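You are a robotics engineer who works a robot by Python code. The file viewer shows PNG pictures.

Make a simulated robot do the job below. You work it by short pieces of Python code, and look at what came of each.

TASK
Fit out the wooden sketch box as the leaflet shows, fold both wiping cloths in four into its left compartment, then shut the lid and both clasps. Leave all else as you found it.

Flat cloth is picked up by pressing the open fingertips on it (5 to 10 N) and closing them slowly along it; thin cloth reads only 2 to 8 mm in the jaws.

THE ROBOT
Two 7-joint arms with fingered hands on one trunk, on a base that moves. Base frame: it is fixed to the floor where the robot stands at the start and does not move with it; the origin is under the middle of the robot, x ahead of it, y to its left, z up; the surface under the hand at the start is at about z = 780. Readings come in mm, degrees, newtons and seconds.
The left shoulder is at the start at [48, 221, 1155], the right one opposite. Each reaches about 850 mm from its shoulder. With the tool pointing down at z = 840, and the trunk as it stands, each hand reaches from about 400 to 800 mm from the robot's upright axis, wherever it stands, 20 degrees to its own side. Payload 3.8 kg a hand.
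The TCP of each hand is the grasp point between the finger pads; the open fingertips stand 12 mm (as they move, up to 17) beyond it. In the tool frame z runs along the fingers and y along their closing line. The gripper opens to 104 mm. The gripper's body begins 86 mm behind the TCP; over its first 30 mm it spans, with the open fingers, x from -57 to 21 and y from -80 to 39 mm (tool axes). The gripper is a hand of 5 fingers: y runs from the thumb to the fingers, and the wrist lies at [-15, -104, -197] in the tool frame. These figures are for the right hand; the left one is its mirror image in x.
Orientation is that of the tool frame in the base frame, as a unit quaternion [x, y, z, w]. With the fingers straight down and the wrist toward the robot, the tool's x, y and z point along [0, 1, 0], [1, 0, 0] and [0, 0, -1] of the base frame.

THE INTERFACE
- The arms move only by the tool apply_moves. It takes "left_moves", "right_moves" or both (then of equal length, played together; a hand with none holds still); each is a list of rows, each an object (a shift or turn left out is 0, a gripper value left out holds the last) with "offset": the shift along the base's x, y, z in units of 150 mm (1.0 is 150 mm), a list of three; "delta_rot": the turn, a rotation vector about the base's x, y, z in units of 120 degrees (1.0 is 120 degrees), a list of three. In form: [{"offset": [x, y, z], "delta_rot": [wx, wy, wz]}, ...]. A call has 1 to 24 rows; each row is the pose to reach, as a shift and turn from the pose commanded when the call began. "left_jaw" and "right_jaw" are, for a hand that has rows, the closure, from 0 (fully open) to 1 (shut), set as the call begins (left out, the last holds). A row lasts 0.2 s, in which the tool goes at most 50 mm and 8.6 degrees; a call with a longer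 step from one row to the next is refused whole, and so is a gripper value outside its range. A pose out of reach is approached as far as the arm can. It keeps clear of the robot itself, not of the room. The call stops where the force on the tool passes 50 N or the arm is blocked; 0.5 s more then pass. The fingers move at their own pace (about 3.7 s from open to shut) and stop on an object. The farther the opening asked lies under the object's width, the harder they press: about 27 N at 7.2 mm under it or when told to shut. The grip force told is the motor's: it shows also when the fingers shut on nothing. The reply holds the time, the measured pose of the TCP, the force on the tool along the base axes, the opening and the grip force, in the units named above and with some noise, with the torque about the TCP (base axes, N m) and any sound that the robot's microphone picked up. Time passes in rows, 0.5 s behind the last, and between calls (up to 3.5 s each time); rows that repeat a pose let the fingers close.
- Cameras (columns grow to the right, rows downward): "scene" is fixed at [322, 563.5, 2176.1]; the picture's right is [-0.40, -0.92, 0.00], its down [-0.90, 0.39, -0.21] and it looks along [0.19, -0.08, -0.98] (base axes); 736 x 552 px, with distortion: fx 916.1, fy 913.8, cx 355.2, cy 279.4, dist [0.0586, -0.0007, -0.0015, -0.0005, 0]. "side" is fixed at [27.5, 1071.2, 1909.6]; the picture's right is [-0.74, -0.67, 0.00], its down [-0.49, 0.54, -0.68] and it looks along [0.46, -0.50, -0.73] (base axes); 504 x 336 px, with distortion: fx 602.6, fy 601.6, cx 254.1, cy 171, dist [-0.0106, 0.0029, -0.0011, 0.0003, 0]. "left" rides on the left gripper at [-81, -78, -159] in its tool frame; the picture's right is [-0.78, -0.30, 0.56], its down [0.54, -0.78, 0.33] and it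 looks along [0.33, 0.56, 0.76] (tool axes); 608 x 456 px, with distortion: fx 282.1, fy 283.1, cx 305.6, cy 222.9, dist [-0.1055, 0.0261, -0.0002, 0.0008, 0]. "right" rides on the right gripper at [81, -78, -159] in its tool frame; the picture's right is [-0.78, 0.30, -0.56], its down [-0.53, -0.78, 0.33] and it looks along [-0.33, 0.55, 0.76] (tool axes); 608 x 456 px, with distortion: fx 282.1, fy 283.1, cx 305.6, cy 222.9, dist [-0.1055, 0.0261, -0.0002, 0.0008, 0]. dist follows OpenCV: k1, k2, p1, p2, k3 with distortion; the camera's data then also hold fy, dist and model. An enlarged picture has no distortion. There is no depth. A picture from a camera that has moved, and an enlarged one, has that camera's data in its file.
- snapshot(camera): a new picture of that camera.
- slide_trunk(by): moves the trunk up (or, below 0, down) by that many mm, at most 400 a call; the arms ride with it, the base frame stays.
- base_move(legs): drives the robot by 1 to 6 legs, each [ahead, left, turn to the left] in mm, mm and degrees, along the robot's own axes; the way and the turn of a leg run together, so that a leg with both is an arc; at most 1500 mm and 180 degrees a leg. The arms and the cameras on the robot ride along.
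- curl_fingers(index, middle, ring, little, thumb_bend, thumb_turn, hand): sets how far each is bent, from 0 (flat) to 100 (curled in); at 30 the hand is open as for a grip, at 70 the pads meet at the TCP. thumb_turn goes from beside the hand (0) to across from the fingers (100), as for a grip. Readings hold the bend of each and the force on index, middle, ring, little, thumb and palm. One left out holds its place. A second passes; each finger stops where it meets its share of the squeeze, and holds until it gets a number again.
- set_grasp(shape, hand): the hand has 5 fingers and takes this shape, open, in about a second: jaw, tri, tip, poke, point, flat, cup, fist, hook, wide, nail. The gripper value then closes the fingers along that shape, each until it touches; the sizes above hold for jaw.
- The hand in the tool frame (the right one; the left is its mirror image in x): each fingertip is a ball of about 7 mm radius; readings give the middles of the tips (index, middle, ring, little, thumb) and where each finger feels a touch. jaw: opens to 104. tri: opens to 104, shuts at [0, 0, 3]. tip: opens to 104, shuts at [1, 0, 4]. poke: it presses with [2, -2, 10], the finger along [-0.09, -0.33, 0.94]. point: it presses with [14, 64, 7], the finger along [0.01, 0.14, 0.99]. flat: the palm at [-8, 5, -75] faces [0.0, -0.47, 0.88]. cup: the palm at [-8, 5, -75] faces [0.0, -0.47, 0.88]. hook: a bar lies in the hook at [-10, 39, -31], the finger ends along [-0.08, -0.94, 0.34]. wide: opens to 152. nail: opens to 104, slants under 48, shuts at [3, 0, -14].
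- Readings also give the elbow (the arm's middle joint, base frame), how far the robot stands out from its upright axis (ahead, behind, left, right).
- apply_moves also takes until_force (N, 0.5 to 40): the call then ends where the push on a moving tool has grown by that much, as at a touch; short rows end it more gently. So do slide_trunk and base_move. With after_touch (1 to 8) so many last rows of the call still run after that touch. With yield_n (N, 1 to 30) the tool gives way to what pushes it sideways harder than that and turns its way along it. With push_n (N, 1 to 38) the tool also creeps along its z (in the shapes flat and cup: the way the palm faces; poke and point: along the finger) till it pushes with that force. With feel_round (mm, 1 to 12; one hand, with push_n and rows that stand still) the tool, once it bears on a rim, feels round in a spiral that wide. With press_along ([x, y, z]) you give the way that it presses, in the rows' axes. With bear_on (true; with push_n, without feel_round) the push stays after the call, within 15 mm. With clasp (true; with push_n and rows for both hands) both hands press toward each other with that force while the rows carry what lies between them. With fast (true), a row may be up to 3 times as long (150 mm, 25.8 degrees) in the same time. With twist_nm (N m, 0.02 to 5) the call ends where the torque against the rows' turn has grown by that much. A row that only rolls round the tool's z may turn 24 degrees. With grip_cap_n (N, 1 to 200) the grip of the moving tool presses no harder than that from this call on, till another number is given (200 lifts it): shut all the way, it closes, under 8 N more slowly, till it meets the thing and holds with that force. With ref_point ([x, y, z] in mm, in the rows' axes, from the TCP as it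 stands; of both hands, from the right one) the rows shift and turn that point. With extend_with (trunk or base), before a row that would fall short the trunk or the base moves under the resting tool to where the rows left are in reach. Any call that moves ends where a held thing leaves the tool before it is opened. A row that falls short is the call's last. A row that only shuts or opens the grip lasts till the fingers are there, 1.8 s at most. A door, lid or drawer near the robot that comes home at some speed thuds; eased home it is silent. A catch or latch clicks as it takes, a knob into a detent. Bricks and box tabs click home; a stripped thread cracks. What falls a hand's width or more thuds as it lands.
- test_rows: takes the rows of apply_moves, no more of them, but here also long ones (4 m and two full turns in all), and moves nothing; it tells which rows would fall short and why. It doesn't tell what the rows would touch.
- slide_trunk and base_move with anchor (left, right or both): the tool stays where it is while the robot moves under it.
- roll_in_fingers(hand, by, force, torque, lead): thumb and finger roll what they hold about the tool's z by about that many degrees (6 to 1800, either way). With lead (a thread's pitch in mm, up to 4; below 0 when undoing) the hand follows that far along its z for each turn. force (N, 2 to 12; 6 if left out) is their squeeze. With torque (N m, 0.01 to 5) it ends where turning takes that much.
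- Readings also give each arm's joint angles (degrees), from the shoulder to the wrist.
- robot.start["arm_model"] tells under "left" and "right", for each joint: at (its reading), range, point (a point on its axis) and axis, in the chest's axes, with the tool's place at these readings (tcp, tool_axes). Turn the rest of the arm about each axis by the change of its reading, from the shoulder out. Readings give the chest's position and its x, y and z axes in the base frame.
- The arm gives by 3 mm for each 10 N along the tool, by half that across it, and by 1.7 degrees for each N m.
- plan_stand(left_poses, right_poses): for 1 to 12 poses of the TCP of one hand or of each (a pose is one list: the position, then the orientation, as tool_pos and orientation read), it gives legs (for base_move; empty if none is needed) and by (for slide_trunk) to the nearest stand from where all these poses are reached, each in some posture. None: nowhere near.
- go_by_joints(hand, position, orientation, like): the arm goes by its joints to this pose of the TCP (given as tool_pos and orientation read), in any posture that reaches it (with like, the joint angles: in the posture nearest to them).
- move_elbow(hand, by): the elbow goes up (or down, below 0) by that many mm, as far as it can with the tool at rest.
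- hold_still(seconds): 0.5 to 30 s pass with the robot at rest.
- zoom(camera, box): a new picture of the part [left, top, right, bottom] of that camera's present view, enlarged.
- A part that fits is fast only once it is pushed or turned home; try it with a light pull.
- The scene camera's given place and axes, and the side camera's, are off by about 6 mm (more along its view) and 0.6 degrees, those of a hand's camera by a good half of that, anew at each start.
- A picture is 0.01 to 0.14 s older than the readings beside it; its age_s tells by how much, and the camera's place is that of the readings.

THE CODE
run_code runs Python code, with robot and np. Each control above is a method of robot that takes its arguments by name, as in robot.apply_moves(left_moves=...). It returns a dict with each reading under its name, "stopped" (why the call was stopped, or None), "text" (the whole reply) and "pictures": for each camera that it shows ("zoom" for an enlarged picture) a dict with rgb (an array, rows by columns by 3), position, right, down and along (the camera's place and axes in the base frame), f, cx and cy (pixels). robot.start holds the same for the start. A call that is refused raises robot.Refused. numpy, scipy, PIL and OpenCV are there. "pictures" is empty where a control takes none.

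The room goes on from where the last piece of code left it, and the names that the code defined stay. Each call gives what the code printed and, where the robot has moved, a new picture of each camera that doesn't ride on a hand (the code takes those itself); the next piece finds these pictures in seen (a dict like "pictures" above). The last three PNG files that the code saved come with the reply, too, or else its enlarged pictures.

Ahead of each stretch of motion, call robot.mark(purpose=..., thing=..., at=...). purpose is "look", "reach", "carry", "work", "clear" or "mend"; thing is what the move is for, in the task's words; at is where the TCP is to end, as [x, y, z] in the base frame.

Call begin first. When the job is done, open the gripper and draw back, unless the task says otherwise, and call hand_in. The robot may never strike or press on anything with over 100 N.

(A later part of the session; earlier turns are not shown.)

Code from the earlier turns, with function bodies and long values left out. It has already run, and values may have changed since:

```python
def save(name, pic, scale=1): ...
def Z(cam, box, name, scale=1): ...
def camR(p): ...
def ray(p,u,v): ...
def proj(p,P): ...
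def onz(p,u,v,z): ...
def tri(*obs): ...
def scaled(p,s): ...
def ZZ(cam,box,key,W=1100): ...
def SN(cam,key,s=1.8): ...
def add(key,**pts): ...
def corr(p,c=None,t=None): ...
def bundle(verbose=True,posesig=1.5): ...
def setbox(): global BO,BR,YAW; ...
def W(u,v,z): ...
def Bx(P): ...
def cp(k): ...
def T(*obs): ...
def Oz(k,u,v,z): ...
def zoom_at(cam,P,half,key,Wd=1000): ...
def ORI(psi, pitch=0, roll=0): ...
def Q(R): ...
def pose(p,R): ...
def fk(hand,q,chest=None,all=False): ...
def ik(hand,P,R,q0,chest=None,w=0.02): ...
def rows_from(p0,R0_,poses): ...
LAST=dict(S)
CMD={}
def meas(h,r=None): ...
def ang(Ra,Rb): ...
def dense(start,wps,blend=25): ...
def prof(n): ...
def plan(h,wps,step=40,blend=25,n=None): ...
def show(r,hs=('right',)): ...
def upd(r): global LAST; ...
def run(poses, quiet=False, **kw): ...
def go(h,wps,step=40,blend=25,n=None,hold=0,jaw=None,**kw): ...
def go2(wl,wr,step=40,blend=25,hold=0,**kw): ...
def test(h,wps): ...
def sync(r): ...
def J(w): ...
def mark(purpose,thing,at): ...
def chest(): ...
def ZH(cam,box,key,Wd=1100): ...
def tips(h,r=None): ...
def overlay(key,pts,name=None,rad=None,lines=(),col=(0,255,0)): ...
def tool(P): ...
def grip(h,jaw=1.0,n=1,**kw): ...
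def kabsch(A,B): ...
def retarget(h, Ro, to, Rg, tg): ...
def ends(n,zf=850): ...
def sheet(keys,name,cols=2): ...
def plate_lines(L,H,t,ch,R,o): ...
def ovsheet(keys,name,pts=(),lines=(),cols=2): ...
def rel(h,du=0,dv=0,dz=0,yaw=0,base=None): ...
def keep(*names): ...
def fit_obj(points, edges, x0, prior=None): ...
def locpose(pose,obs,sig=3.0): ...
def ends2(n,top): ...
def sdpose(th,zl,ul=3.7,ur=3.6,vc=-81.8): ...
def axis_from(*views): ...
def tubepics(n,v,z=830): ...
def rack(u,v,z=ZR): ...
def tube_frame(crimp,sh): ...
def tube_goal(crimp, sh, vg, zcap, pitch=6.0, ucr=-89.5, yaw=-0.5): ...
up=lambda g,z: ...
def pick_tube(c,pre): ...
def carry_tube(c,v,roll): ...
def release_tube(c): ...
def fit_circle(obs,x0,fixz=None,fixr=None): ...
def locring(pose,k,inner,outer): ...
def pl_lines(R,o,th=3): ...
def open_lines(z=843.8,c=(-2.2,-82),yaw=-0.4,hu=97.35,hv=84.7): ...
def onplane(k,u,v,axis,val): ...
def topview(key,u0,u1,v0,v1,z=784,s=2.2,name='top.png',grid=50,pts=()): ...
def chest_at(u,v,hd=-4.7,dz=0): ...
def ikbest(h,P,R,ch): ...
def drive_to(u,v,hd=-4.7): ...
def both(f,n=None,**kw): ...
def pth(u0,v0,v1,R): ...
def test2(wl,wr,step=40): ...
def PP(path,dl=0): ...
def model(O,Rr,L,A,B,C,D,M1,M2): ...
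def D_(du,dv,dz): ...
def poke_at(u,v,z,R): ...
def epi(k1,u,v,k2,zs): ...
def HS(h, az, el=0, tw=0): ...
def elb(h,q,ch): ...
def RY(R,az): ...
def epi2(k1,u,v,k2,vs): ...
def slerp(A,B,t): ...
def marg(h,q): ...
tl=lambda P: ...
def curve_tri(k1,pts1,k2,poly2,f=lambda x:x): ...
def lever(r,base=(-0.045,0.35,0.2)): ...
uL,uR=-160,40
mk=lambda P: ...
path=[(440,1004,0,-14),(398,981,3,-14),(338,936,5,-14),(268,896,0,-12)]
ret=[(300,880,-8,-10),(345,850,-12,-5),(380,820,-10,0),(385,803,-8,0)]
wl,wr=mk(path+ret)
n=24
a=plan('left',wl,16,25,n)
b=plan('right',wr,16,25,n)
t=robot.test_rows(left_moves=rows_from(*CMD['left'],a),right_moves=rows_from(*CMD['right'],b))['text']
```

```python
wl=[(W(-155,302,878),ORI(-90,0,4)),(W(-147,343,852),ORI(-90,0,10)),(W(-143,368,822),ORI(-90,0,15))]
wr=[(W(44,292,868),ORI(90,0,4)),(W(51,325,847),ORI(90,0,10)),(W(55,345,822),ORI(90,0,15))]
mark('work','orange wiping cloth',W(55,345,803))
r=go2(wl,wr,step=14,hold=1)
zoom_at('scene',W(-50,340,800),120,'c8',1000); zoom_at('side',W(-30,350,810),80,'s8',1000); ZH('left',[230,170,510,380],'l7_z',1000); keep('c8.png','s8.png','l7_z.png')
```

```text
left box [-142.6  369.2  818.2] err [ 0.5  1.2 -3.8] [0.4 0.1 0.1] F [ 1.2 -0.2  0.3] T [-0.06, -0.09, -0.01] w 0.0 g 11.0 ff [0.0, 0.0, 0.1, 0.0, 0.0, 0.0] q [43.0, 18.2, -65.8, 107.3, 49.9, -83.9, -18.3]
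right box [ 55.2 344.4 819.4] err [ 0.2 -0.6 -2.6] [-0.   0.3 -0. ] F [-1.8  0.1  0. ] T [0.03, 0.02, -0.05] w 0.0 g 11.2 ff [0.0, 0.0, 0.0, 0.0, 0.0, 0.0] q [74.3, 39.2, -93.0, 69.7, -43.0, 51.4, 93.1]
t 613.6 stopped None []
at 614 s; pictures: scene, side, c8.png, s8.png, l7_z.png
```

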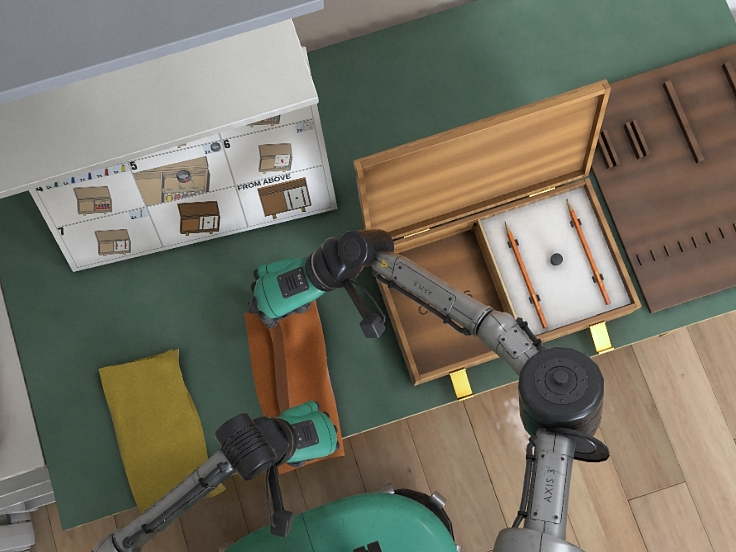

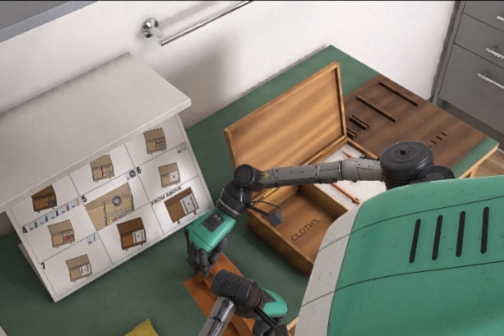

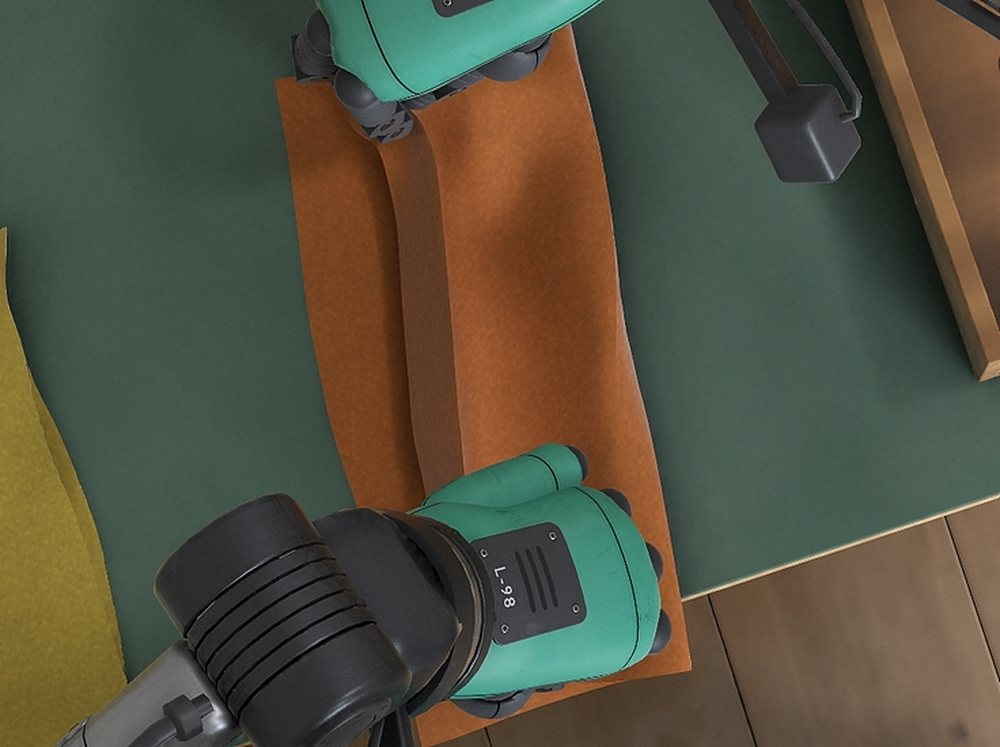

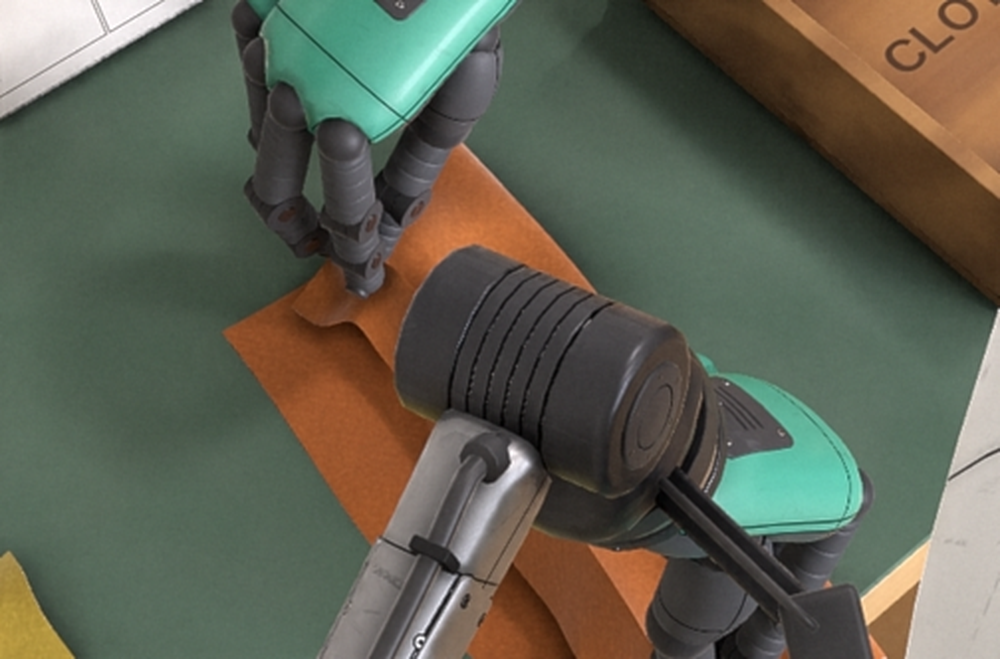

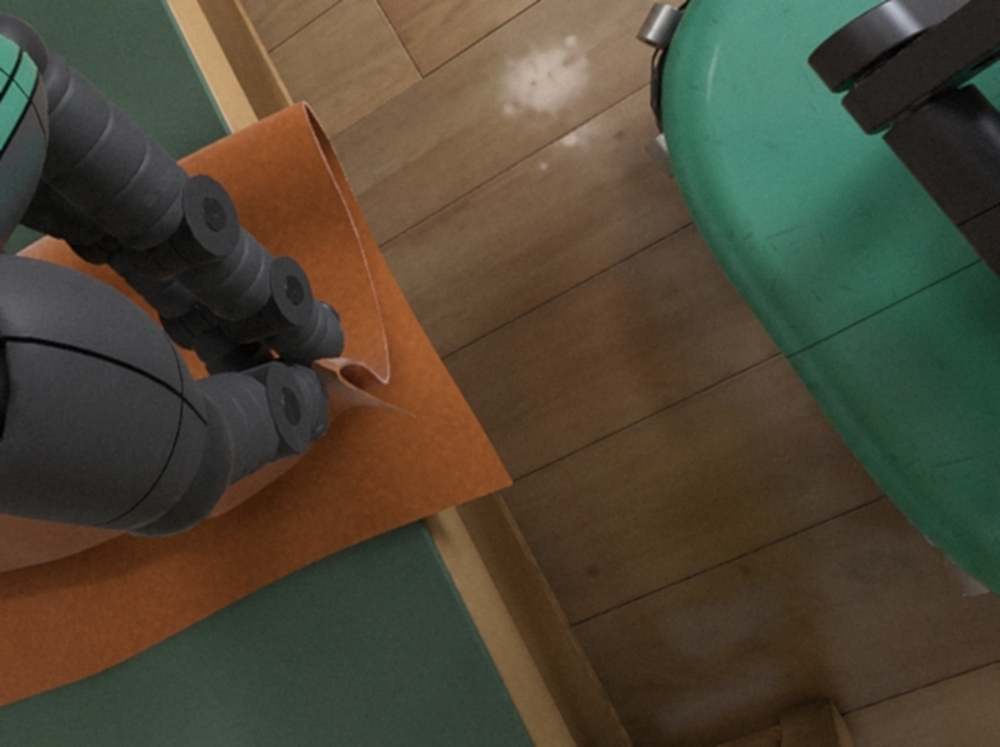

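```python
for p in [(570,28),(612,230),(650,430),(680,595),(692,671)]: print('crease',Oz('c8',*p,792))
for p in [(275,80),(305,290),(355,505)]: print('edge',Oz('c8',*p,785))
print('near corner',Oz('l7_z',512,484,780),Oz('l7_z',425,520,785),'crease end',T(('c8',692,671),('l7_z',305,103)))
print('hem',Oz('c8',400,250,800),Oz('c8',412,430,800),Oz('c8',448,250,815))
```

```text
crease [ 65.4 275.7 792. ]
crease [-10.9 284.8 792. ]
crease [-84.4 294.8 792. ]
crease [-143.7  303.3  792. ]
crease [-170.4  307.8  792. ]
edge [ 83.6 385.3 785. ]
edge [  5.5 398.2 785. ]
edge [-74.9 404.4 785. ]
near corner [-165.8  412.8  780. ] [-145.6  411.5  785. ] crease end (array([-168. ,  309.2,  780.7]), [2.5, 2.5])
hem [  5.9 360.  800. ] [-57.5 375.7 800. ] [ -2.  342.9 815. ]
at 614 s; pictures: none, as the robot has not moved
```

```python
r=go2([(W(-143,373,808),ORI(-90,0,12))],[(W(54,349,807),ORI(90,0,12))],step=7)
mark('clear','orange wiping cloth',W(54,349,890))
r=go2([(W(-143,373,812),ORI(-90,0,10))],[(W(54,349,811),ORI(90,0,10))],step=2.5,hold=2,left_jaw=J(30),right_jaw=J(30))
r=go2([(W(-145,385,880),ORI(-90,0,3))],[(W(50,345,880),ORI(90,0,3))],step=22,hold=0)
zoom_at('scene',W(-50,340,800),120,'c8',1000); ZH('right',[60,170,380,410],'r7_z',1000); ZH('left',[230,170,510,380],'l7_z',1000); keep('c8.png','r7_z.png','l7_z.png')
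```

```text
left box [-143.1  374.1  804.4] err [ 0.   1.1 -3.6] [0.1 0.3 0. ] F [ 1.  -0.5  0.4] T [0.0, -0.07, -0.01] w 0.0 g 11.0 ff [0.0, 0.1, 0.0, 0.1, 0.1, 0.0] q [40.5, 20.9, -64.9, 107.9, 50.5, -79.3, -21.1]
right box [ 53.8 347.4 804. ] err [-0.3 -1.6 -3. ] [ 0.2  0.1 -0. ] F [-1.2  0.1  0. ] T [0.06, 0.06, -0.01] w 0.0 g 11.3 ff [0.1, 0.0, 0.0, 0.0, 0.0, 0.0] q [74.5, 37.6, -94.9, 69.1, -45.3, 49.7, 94.8]
t 614.8 stopped None []
left box [-143.   374.2  808.4] err [ 0.1  1.2 -3.6] [ 0.4 -0.1  0.4] F [-0.5  0.1  0. ] T [-0.04, -0.06, 0.01] w 29.6 g 0.0 ff [0.0, 0.0, 0.0, 0.1, 0.0, 0.0] q [39.8, 22.0, -64.1, 109.3, 50.8, -77.9, -21.2]
right box [ 54.2 347.4 808.2] err [ 0.1 -1.6 -2.8] [-0.1  0.5  0. ] F [ 0.  -0.3 -0.5] T [0.07, 0.02, -0.02] w 32.0 g 0.1 ff [0.0, 0.0, 0.0, 0.1, 0.0, 0.0] q [76.6, 37.2, -96.6, 70.0, -47.3, 49.7, 97.9]
t 616.7 stopped None []
left box [-145.6  386.3  876.8] err [-0.5  1.3 -3.2] [ 0.3 -0.1  0.2] F [0.  0.  0.3] T [-0.01, -0.01, -0.01] w 29.6 g 0.0 ff [0.0, 0.0, 0.0, 0.0, 0.1, 0.0] q [40.3, 27.1, -56.7, 119.2, 59.0, -79.4, -20.5]
right box [ 49.9 343.4 877.1] err [-0.2 -1.6 -2.9] [-0.1  0.4  0. ] F [ 0.2 -0.2 -0.4] T [0.03, 0.05, 0.0] w 32.0 g 0.0 ff [0.0, 0.1, 0.0, 0.0, 0.0, 0.0] q [88.8, 40.6, -101.3, 80.7, -54.6, 51.7, 113.6]
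t 618.2 stopped None []
at 618 s; pictures: scene, side, c8.png, r7_z.png, l7_z.png
```

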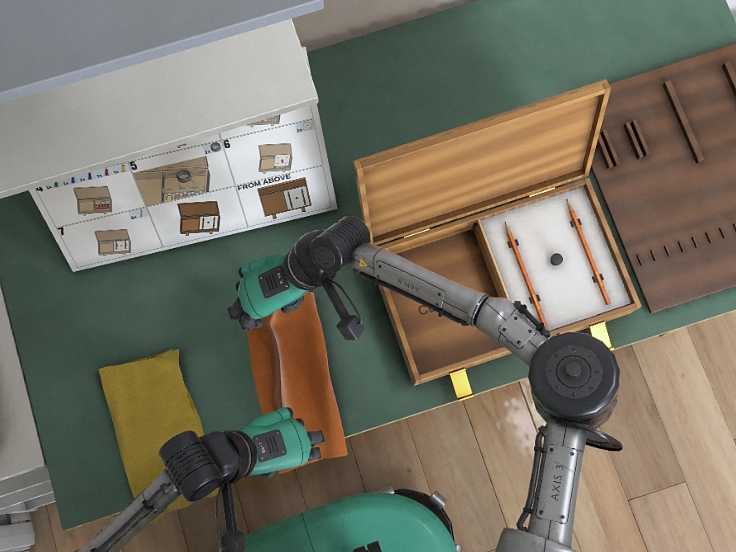

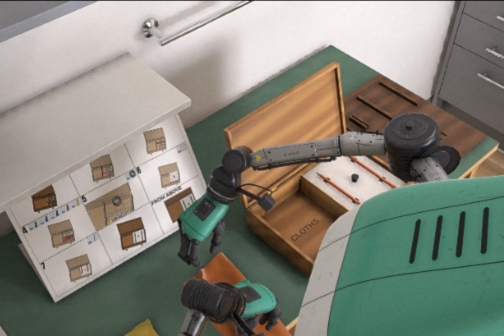

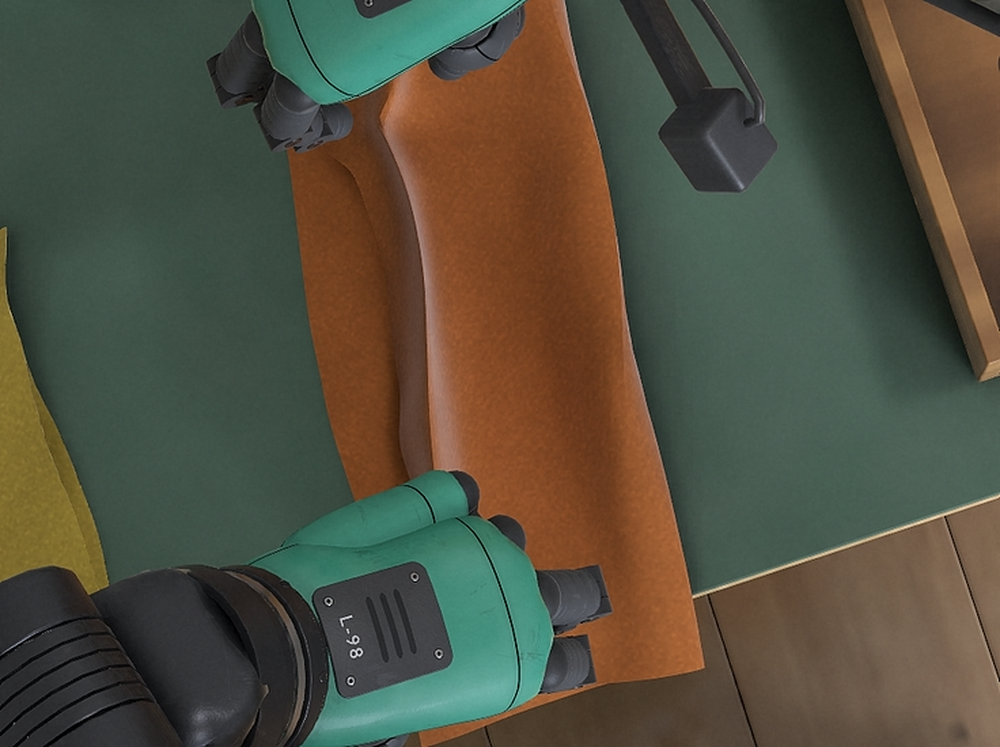

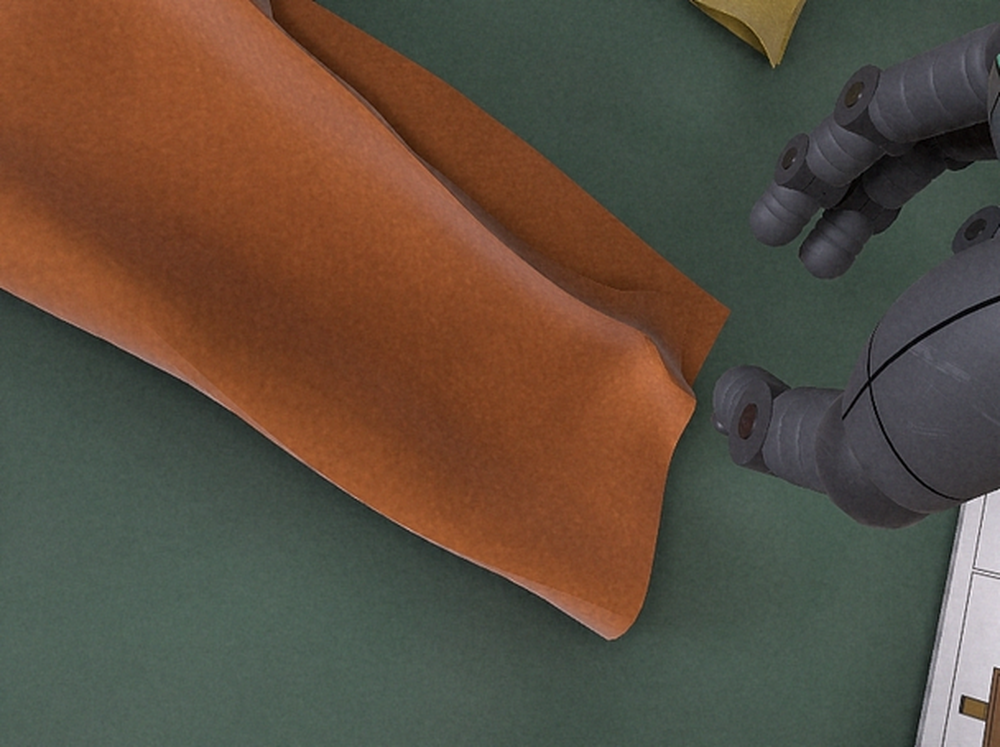

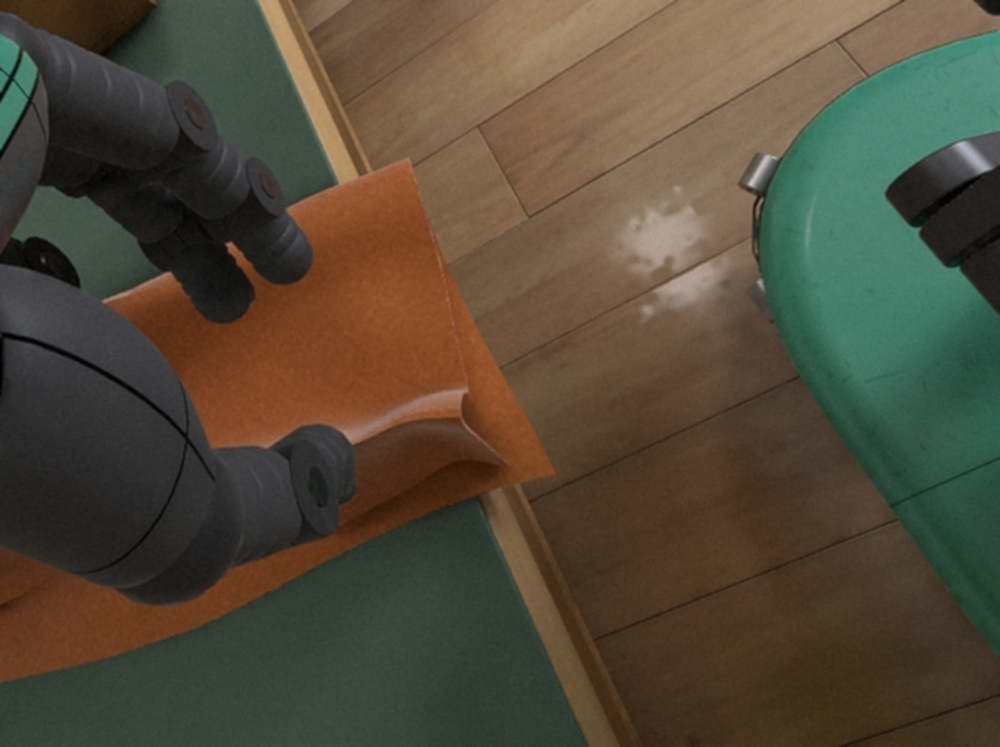

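```python
def rep(h,P,R,ch):
    sg=1 if h=='right' else -1
    seeds=[LAST[h+'_joint angles'],[40,35,-50*sg,115,15*sg,-80,60*sg],[-20,20,0,100,0,20,0],[-20,20,-10*sg,100,0,-20,0],[10,30,0,115,-40*sg,-75,10*sg]]
    return [(round(e),q.round(0).tolist()) for q,e in [ik(h,P,R,np.array(s,float),ch) for s in seeds]][1:4]
for bu in(-600,-650):
  for dz in(-100,-160):
    ch=chest_at(bu,424,-3.6,dz)
    print(bu,dz); print('  R',rep('right',W(-156,350,785),ORI(0,-70),ch)); print('  L',rep('left',W(-156,565,780),ORI(0,-70),ch))
for bu in(-500,-560):
    ch=chest_at(bu,90,-3.6,-110)
    print(bu,[ (round(e),round(q[3])) for q,e in [ikbest('right',W(70,87,1040),ORI(0,-10),ch),ikbest('right',W(66,87,808),ORI(0,-20),ch),ikbest('right',W(-45,87,915),ORI(0,0),ch),ikbest('left',W(70,87,1040),ORI(0,-10),ch),ikbest('left',W(66,87,820),ORI(0,-20),ch),ikbest('left',W(-80,87,1050),ORI(0,0),ch)]])
```

```text
-600 -100
  R [(0, [34.0, 41.0, -91.0, 110.0, -79.0, -87.0, 111.0]), (0, [-28.0, -13.0, -13.0, 110.0, -2.0, 29.0, -17.0]), (0, [-28.0, -13.0, -14.0, 110.0, -1.0, 29.0, -18.0])]
  L [(0, [-26.0, -1.0, -11.0, 112.0, 13.0, 28.0, -20.0]), (0, [-27.0, -6.0, -8.0, 112.0, 1.0, 27.0, -11.0]), (0, [-27.0, -7.0, -8.0, 112.0, -1.0, 27.0, -10.0])]
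-600 -160
  R [(0, [33.0, 45.0, -85.0, 121.0, -76.0, -84.0, 102.0]), (0, [-31.0, -15.0, -16.0, 121.0, -5.0, 20.0, -18.0]), (0, [-31.0, -15.0, -16.0, 121.0, -4.0, 20.0, -18.0])]
  L [(0, [-29.0, -3.0, -12.0, 123.0, 15.0, 18.0, -25.0]), (0, [-30.0, -8.0, -10.0, 123.0, -2.0, 18.0, -10.0]), (0, [-30.0, -8.0, -10.0, 123.0, -2.0, 18.0, -10.0])]
-650 -100
  R [(0, [38.0, 39.0, -88.0, 104.0, -75.0, -83.0, 113.0]), (0, [-18.0, -15.0, -10.0, 104.0, -2.0, 26.0, -16.0]), (0, [-18.0, -14.0, -11.0, 104.0, -1.0, 26.0, -17.0])]
  L [(0, [-17.0, -3.0, -10.0, 105.0, 12.0, 25.0, -19.0]), (0, [-18.0, -7.0, -7.0, 105.0, 0.0, 24.0, -10.0]), (0, [-18.0, -8.0, -7.0, 105.0, -1.0, 24.0, -9.0])]
-650 -160
  R [(0, [37.0, 43.0, -82.0, 115.0, -72.0, -79.0, 105.0]), (0, [-21.0, -17.0, -13.0, 115.0, -6.0, 16.0, -16.0]), (0, [-21.0, -17.0, -13.0, 115.0, -5.0, 16.0, -17.0])]
  L [(0, [-19.0, -5.0, -10.0, 117.0, 15.0, 15.0, -25.0]), (0, [-19.0, -9.0, -8.0, 117.0, -2.0, 14.0, -9.0]), (0, [-19.0, -9.0, -8.0, 117.0, -3.0, 14.0, -9.0])]
-500 [(0, 97), (0, 104), (0, 119), (0, 94), (0, 102), (0, 115)]
-560 [(0, 81), (0, 90), (0, 107), (0, 78), (0, 88), (0, 103)]
at 618 s; pictures: none, as the robot has not moved
```

```python
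wl=[(W(-110,480,915),ORI(-50,-25)),(W(-37,585,915),ORI(-6,-68))]
wr=[(W(15,330,905),ORI(45,-25)),(W(-27,350,905),ORI(0,-68))]
test2(wl,wr,35)
```

```text
dist [197. 193. 189. 187. 186. 187. 189. 192. 195. 196. 197. 199. 201. 205. 210. 215. 221. 228. 233. 235.]
left hand would fall short: row 9, 10, 11, 12, 13 (row 9: joint 4 at its end (1 is at the shoulder); short by 12.0 mm and 6.0 degrees; another posture of the arm reaches the last pose; with extend_with the robot looks for a place from which the rows are in reach)
right hand would fall short: row 17, 18, 19, 20 (row 17: the arm would meet the robot's body; short by 4.0 mm and 5.0 degrees; another posture of the arm reaches the last pose; with extend_with the robot looks for a place from which the rows are in reach)
left fingertips at the last pose, as now bent (base frame): [[531.0, 836.0, 930.0], [533.0, 853.0, 931.0], [469.0, 877.0, 929.0], [465.0, 890.0, 930.0], [515.0, 850.0, 889.0]]
right fingertips at the last pose, as now bent (base frame): [[524.0, 617.0, 921.0], [523.0, 600.0, 921.0], [455.0, 589.0, 917.0], [449.0, 579.0, 918.0], [506.0, 610.0, 880.0]]
at 618 s; pictures: scene, side
```

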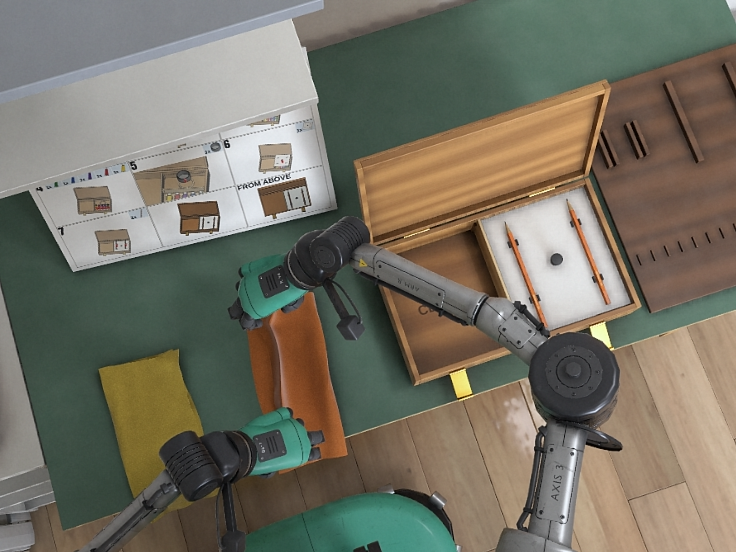

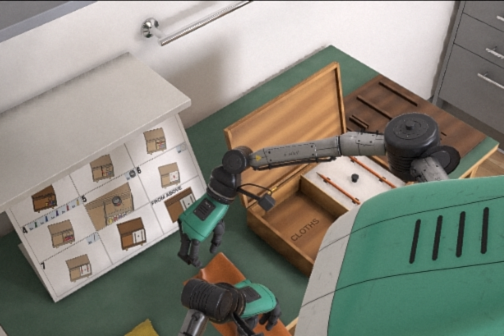

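```python
wl=[(W(-50,500,920),ORI(-55,-22)),(W(-25,565,905),ORI(0,-68))]
wr=[(W(20,290,950),ORI(65)),(W(-30,190,1030),ORI(25,-10))]
test2(wl,wr,35)
```

```text
dist [194. 187. 182. 182. 188. 198. 212. 228. 241. 255. 269. 284. 299. 315. 330. 346. 363. 379. 390. 395.]
every row is in reach
left fingertips at the last pose, as now bent (base frame): [[542.0, 817.0, 921.0], [544.0, 834.0, 921.0], [479.0, 856.0, 916.0], [473.0, 868.0, 917.0], [525.0, 827.0, 879.0]]
right fingertips at the last pose, as now bent (base frame): [[514.0, 466.0, 1027.0], [520.0, 450.0, 1028.0], [488.0, 425.0, 1083.0], [490.0, 415.0, 1090.0], [475.0, 443.0, 1021.0]]
at 618 s; pictures: scene, side
```

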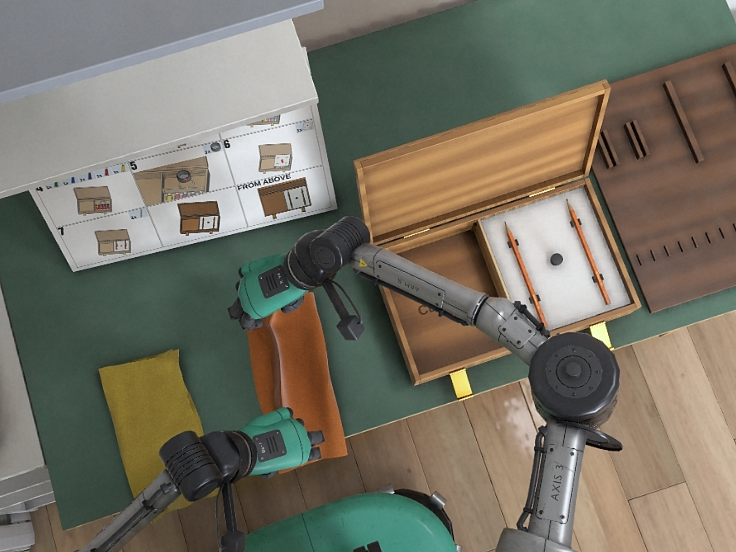

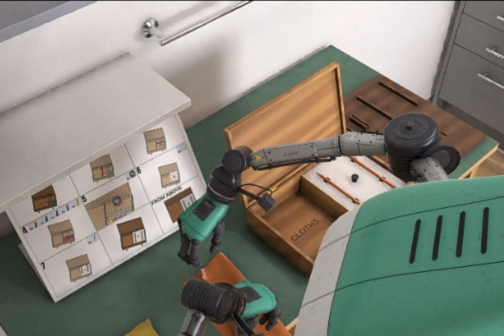

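```python
mark('reach','yellow wiping cloth',W(-156,565,780))
r=go2(wl,wr,step=35,left_jaw=J(56))
r=drive_to(-652,424,-3.8)
```

```text
left box [-25.4 566.  902. ] err [-0.3  1.  -3. ] [-0.2  0.1 -0.1] F [-0.8  0.7  0.4] T [0.01, 0.06, -0.1] w 55.8 g 0.1 ff [0.1, 0.0, 0.1, 0.0, 0.0, 0.1] q [-17.4, 25.8, -28.3, 117.5, -110.8, -39.8, 117.7]
right box [ -29.8  188.7 1027.7] err [ 0.1 -1.3 -2.3] [0.6 0.2 0.1] F [ 0.1 -0.3 -0.4] T [0.04, 0.0, 0.02] w 32.0 g 0.2 ff [0.0, 0.0, 0.1, 0.0, 0.0, 0.0] q [18.1, 22.5, 11.5, 135.7, -139.0, 101.9, 172.6]
t 624.2 stopped None []
leg [-179.5    3.7   -0.2]
base [-649.2  430.9    0. ] -4.0 None
left box [-205.6  567.2  901.4] err [0. 0. 0.] [0. 0. 0.] F [-0.7  0.7  0.2] T [0.0, 0.04, -0.1] w 55.8 g 0.1 ff [0.1, 0.0, 0.1, 0.0, 0.0, 0.0] q [-17.4, 25.8, -28.2, 117.5, -110.7, -39.7, 117.6]
right box [-211.1  190.2 1027.3] err [0. 0. 0.] [0. 0. 0.] F [ 0.1 -0.4 -0.3] T [0.06, 0.0, 0.02] w 32.0 g 0.0 ff [0.1, 0.0, 0.0, 0.0, 0.0, 0.0] q [18.0, 22.7, 11.4, 135.8, -139.1, 101.9, 172.5]
t 626.4 stopped None []
at 626 s; pictures: scene, side
```

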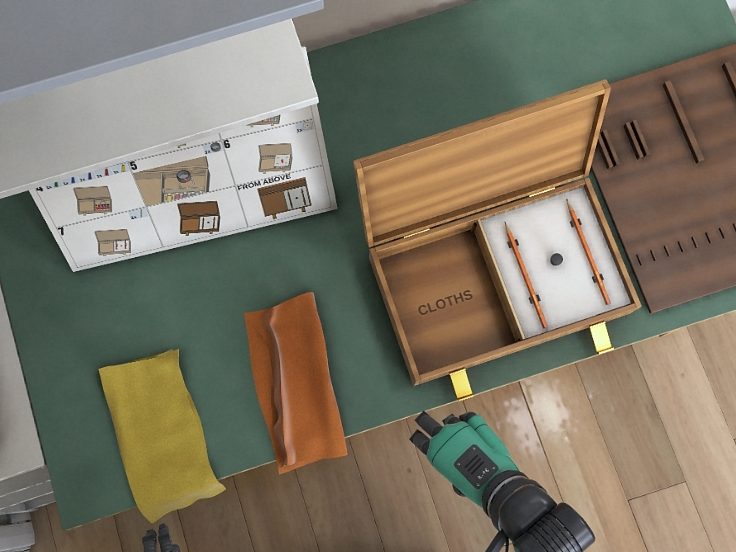

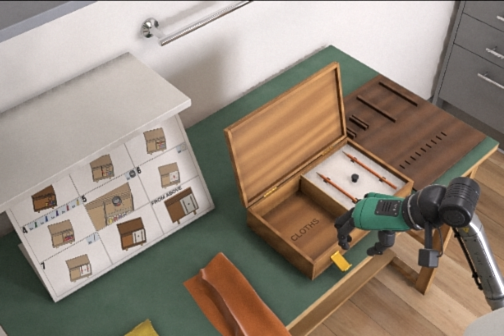

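```python
r=robot.slide_trunk(by=-112); sync(r); show(r,('left','right'))
ZH('left',[200,130,440,330],'l9_z',1100); zoom_at('scene',W(-140,565,785),70,'c9',1100); keep('l9_z.png','c9.png')
print([Bx(t).round(1) for t in tips('left')[[0,1,4]]])
```

```text
left box [-206.6  566.9  791.4] err [0. 0. 0.] [0. 0. 0.] F [-0.8  0.8  0.8] T [0.02, 0.13, -0.12] w 55.8 g 0.1 ff [0.1, 0.0, 0.1, 0.0, 0.1, 0.1] q [-9.5, 37.7, -37.1, 124.1, -103.0, -51.9, 112.4]
right box [-212.5  189.8  917.5] err [0. 0. 0.] [0. 0. 0.] F [-0.3 -0.4 -0.5] T [0.04, -0.05, 0.01] w 32.0 g 0.1 ff [0.0, 0.0, 0.0, 0.0, 0.1, 0.1] q [23.7, 19.9, 16.2, 143.6, -137.6, 108.2, 172.5]
t 628.3 stopped None []
[array([-189.9,  557. ,  822.3]), array([-189. ,  576.5,  821.7]), array([-216.7,  567.4,  756.2])]
at 628 s; pictures: scene, side, l9_z.png, c9.png
```

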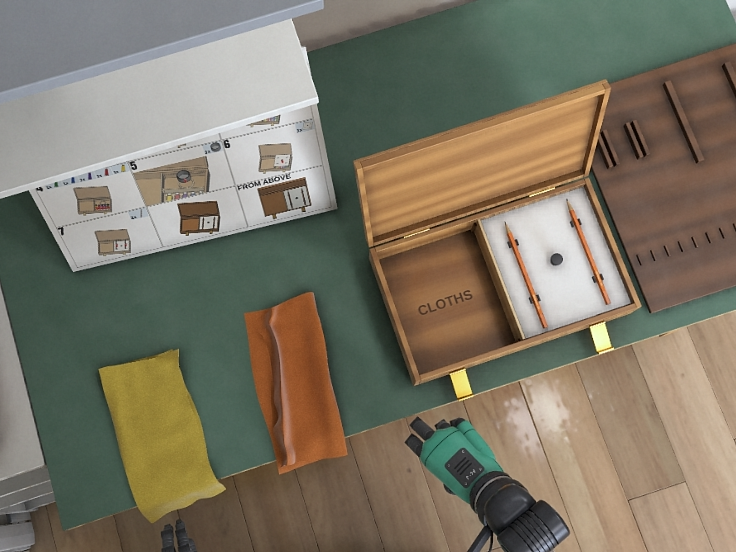

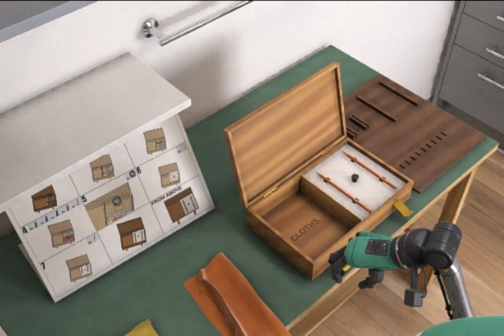

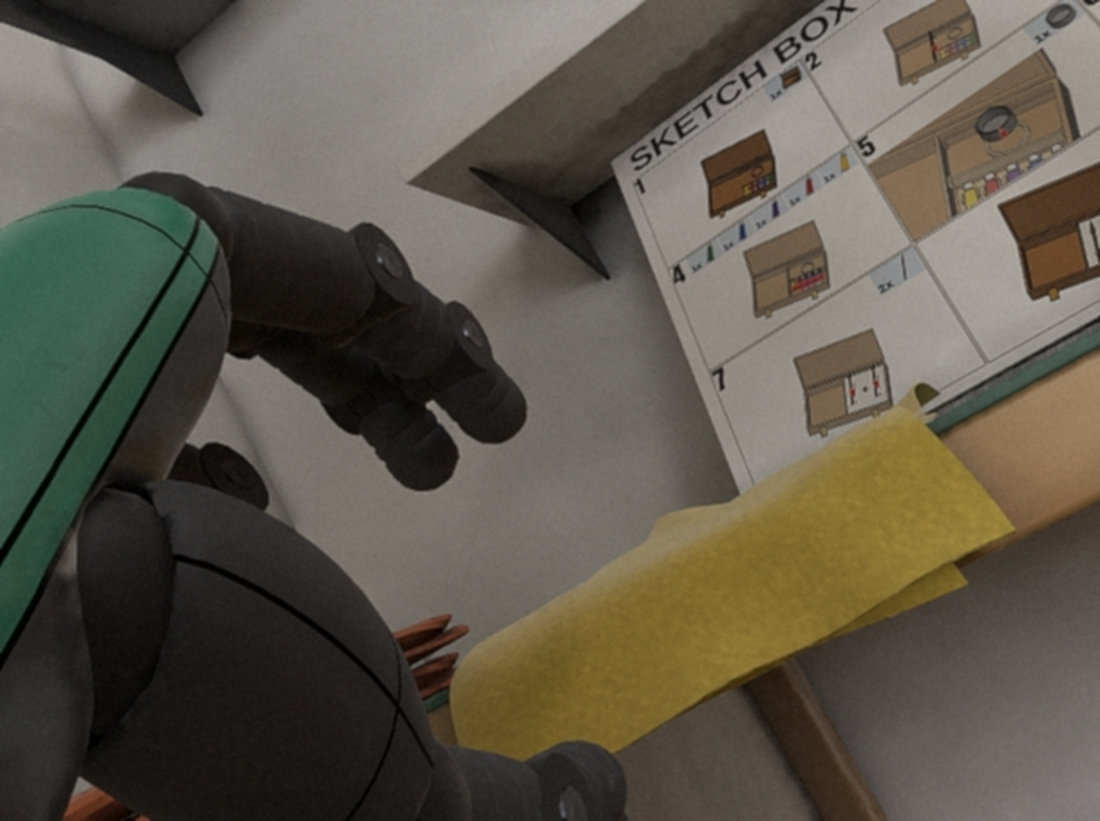

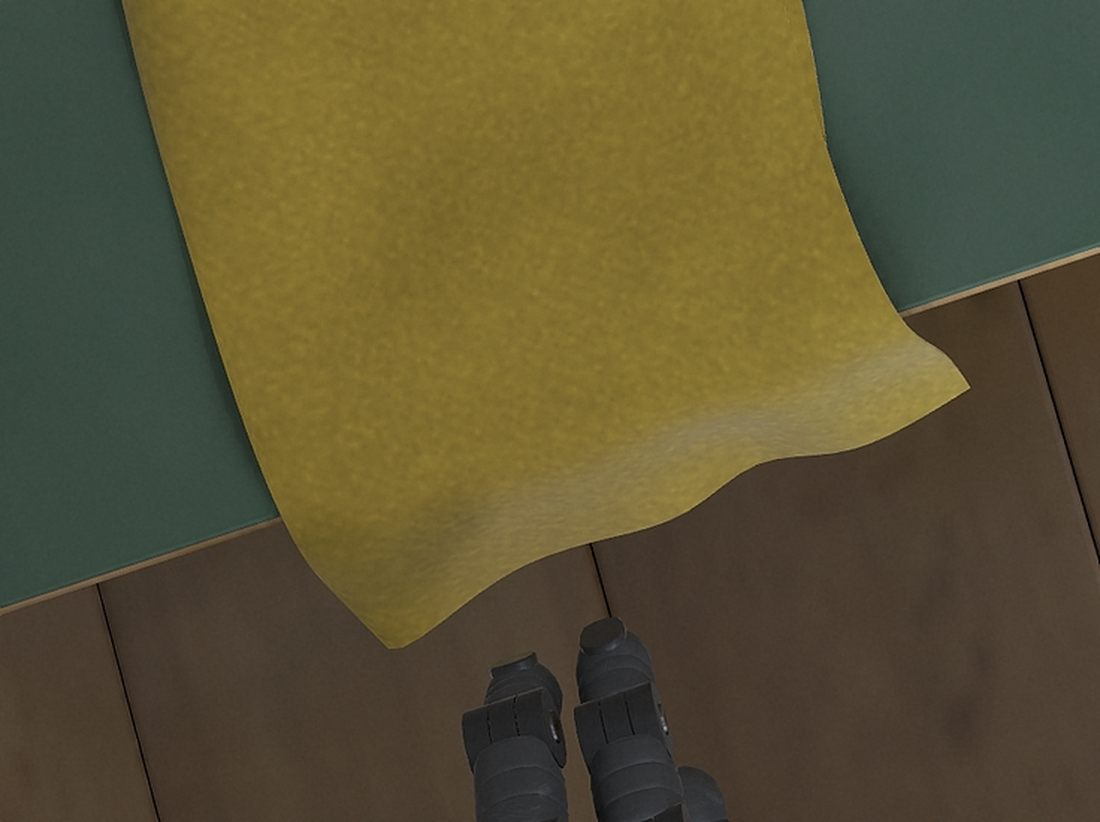

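```python
print('corner',T(('l9_z',1014,529),('c9',970,388)))
curve_tri('l9_z',[(900,590),(830,632),(780,660),(700,703),(620,750)],'c9',[(970,388),(910,425),(860,448),(770,462),(730,482),(690,510),(620,537),(560,553),(490,585),(440,620),(398,649)])
print('idx',T(('l9_z',490,408),('c9',616,668)),'mid',T(('l9_z',422,455),('c9',523,698)))
print('table',Oz('c9',905,313,782),Oz('c9',280,520,782))
curve_tri('l9_z',[(945,432),(1020,388)],'c9',[(900,318),(1100,252)])
print('sides',Oz('c9',278,510,788),Oz('c9',900,312,788),Oz('c9',398,649,765))
```

```text
corner (array([-158.9,  491.5,  756.9]), [0.8, 0.8])
(900, 590) [-162.7  513.6  756.8] [0.2, 0.2]
(830, 632) [-160.7  528.7  755.5] [0.4, 0.4]
(780, 660) [-160.7  540.2  755.2] [0.1, 0.1]
(700, 703) [-163.6  558.   755.1] [0.0, 0.0]
(620, 750) [-163.1  578.4  754.1] [0.3, 0.3]
idx (array([-187.7,  558.1,  823.1]), [0.6, 0.6]) mid (array([-187.3,  575.6,  822.9]), [0.6, 0.6])
table [-142.6  496.4  782. ] [-141.1  619.   782. ]
(945, 432) [-143.1  492.1  777.7] [0.1, 0.1]
(1020, 388) [-143.3  476.   778. ] [0.1, 0.1]
sides [-139.5  617.4  788. ] [-142.4  496.3  788. ] [-170.4  608.2  765. ]
at 628 s; pictures: none, as the robot has not moved
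```

```python
RE=ORI(0,-80)
wp=[(W(-188,555,773),RE),(W(-153,554,773),RE)]
lift=[(W(-163,554,786),RE),(W(-150,554,850),ORI(0,-65)),(W(-90,554,950),ORI(0,-35)),(W(-20,554,1070),ORI(0,-8))]
test('left',wp); test('left',wp+lift)
```

```text
every row is in reach
left fingertips at the last pose, as now bent (base frame): [[412.0, 815.0, 805.0], [414.0, 833.0, 805.0], [349.0, 854.0, 774.0], [343.0, 867.0, 773.0], [399.0, 825.0, 735.0]]
every row is in reach
left fingertips at the last pose, as now bent (base frame): [[570.0, 802.0, 1069.0], [571.0, 820.0, 1069.0], [523.0, 840.0, 1123.0], [521.0, 852.0, 1129.0], [500.0, 817.0, 1060.0]]
at 628 s; pictures: scene, side
```

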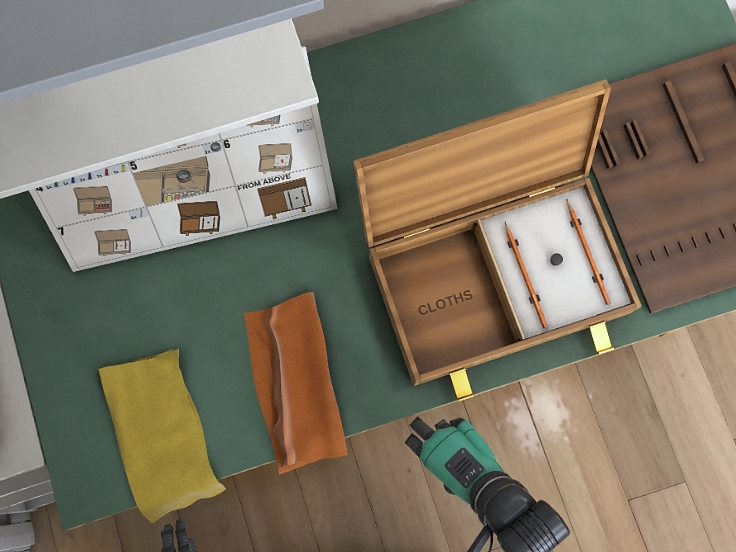

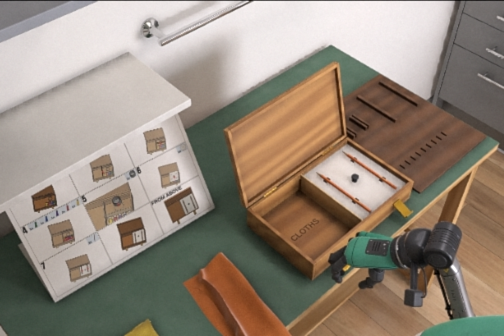

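```python
mark('reach','yellow wiping cloth',W(-162,554,785))
r=go('left',wp,step=15,blend=10,hold=1)
print([Bx(t).round(1) for t in tips('left')[[0,1,4]]])
ZH('left',[230,170,450,350],'l9_z',1000); keep('l9_z.png')
```

```text
left box [-152.4  554.4  771.2] err [ 0.7  0.3 -1.8] [ 0.   0.2 -0.1] F [-0.8  0.8  0.4] T [0.02, 0.1, -0.12] w 55.8 g 0.1 ff [0.0, 0.1, 0.0, 0.1, 0.0, 0.0] q [5.4, 30.6, -43.2, 103.2, -116.9, -59.4, 127.7]
t 630.3 stopped None []
[array([-142.4,  544.5,  804.8]), array([-141.5,  564. ,  804.5]), array([-155. ,  554.9,  734.7])]
at 630 s; pictures: scene, side, l9_z.png
```

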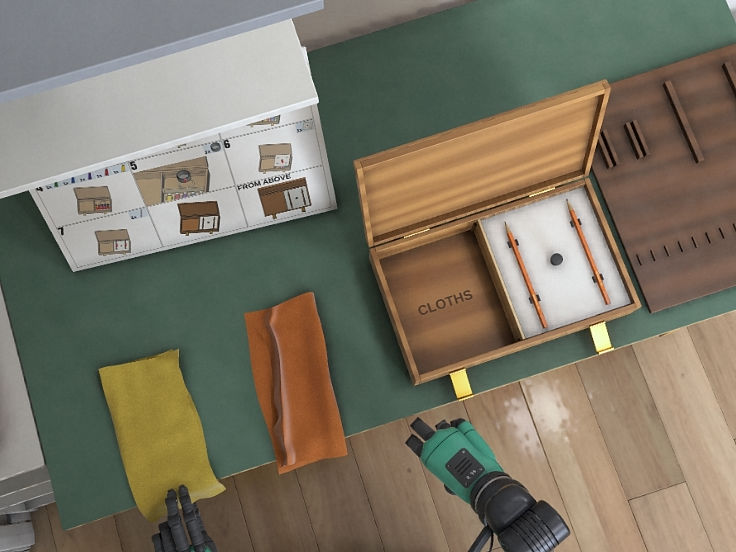

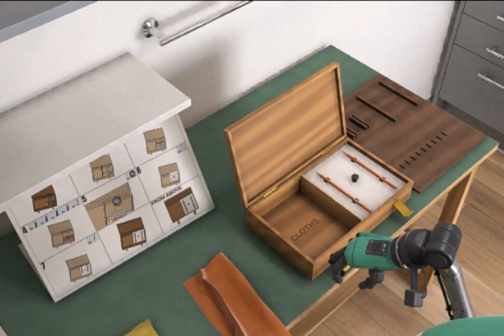

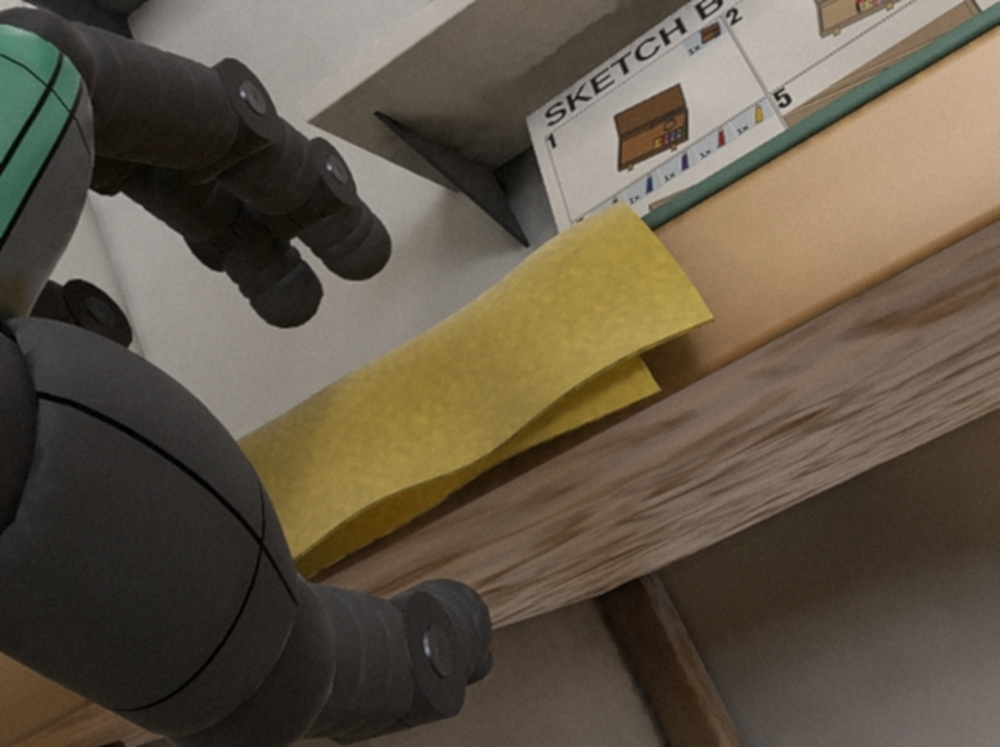

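```python
def ray_u(k,px,py,us):
    q=cp(k); a=Bx(onz(q,px,py,760)); b=Bx(onz(q,px,py,800))
    return [(a+(u-a[0])/(b[0]-a[0])*(b-a)).round(1) for u in us]
for nm,p in [('low corner',(660,392)),('low',(520,455)),('low',(440,500)),('low',(330,565)),('top corner',(712,319)),('top',(400,490)),('top',(300,555)),('tab bottom',(760,345)),('tab top',(760,168))]:
    print(nm,ray_u('l9_z',*p,[-143,-148,-153,-158,-163]))
```

```text
low corner [array([-143. ,  506.7,  753.9]), array([-148. ,  505.7,  753. ]), array([-153. ,  504.7,  752.2]), array([-158. ,  503.7,  751.3]), array([-163. ,  502.7,  750.4])]
low [array([-143. ,  532.3,  755.8]), array([-148. ,  530.6,  754.9]), array([-153. ,  528.9,  754. ]), array([-158. ,  527.2,  753.1]), array([-163. ,  525.5,  752.1])]
low [array([-143. ,  548.9,  755.7]), array([-148. ,  546.7,  754.8]), array([-153. ,  544.6,  753.9]), array([-158. ,  542.4,  752.9]), array([-163. ,  540.2,  752. ])]
low [array([-143. ,  573.5,  755. ]), array([-148. ,  570.7,  754.1]), array([-153. ,  567.9,  753.2]), array([-158. ,  565. ,  752.3]), array([-163. ,  562.2,  751.4])]
top corner [array([-143. ,  493.9,  759.9]), array([-148. ,  493.3,  758.9]), array([-153. ,  492.6,  757.8]), array([-158. ,  492. ,  756.8]), array([-163. ,  491.3,  755.8])]
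top [array([-143. ,  555.1,  760.5]), array([-148. ,  552.7,  759.5]), array([-153. ,  550.4,  758.4]), array([-158. ,  548.1,  757.4]), array([-163. ,  545.7,  756.3])]
top [array([-143. ,  578.6,  759.2]), array([-148. ,  575.6,  758.2]), array([-153. ,  572.6,  757.1]), array([-158. ,  569.6,  756.1]), array([-163. ,  566.6,  755.1])]
tab bottom [array([-143. ,  489.7,  752.9]), array([-148. ,  489.2,  752.1]), array([-153. ,  488.6,  751.2]), array([-158. ,  488.1,  750.4]), array([-163. ,  487.6,  749.5])]
tab top [array([-143. ,  475.5,  776.9]), array([-148. ,  475.4,  775.4]), array([-153. ,  475.3,  773.8]), array([-158. ,  475.2,  772.3]), array([-163. ,  475. ,  770.8])]
at 630 s; pictures: none, as the robot has not moved
```

```python
mark('work','yellow wiping cloth',W(-131,554,761))
r=go('left',[(W(-145,554,771),RE),(W(-145,554,757),RE)],step=5,blend=4,until_force=2.5)
print([Bx(t).round(1) for t in tips('left')[[0,1,4]]])
p=CMD['left'][0]
r=go('left',[(p+D_(15,0,-0.5),RE)],step=4)
ZH('left',[230,170,450,350],'l10_z',1000); zoom_at('scene',W(-140,565,785),70,'c9',1000); keep('l10_z.png','c9.png')
```

```text
left box [-144.6  554.5  755.3] err [ 0.5  0.5 -1.7] [-0.   0.2 -0.2] F [-0.6  1.   1.2] T [0.05, 0.13, -0.13] w 56.2 g 0.0 ff [0.0, 0.0, 0.0, 0.0, 0.1, 0.0] q [7.4, 29.4, -44.2, 98.6, -117.9, -60.6, 130.2]
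t 632.1 stopped None []
[array([-134.6,  544.7,  789. ]), array([-133.7,  564.2,  788.6]), array([-147.1,  555. ,  718.8])]
left box [-130.4  554.1  755.3] err [-0.4  0.1 -1.2] [ 0.   0.2 -0.1] F [-0.9  0.6  0.7] T [0.03, 0.03, -0.12] w 56.6 g 0.1 ff [0.0, 0.1, 0.0, 0.0, 0.0, 0.0] q [9.5, 28.4, -44.1, 96.6, -117.4, -59.7, 130.7]
t 633.5 stopped None []
at 634 s; pictures: scene, side, l10_z.png, c9.png
```

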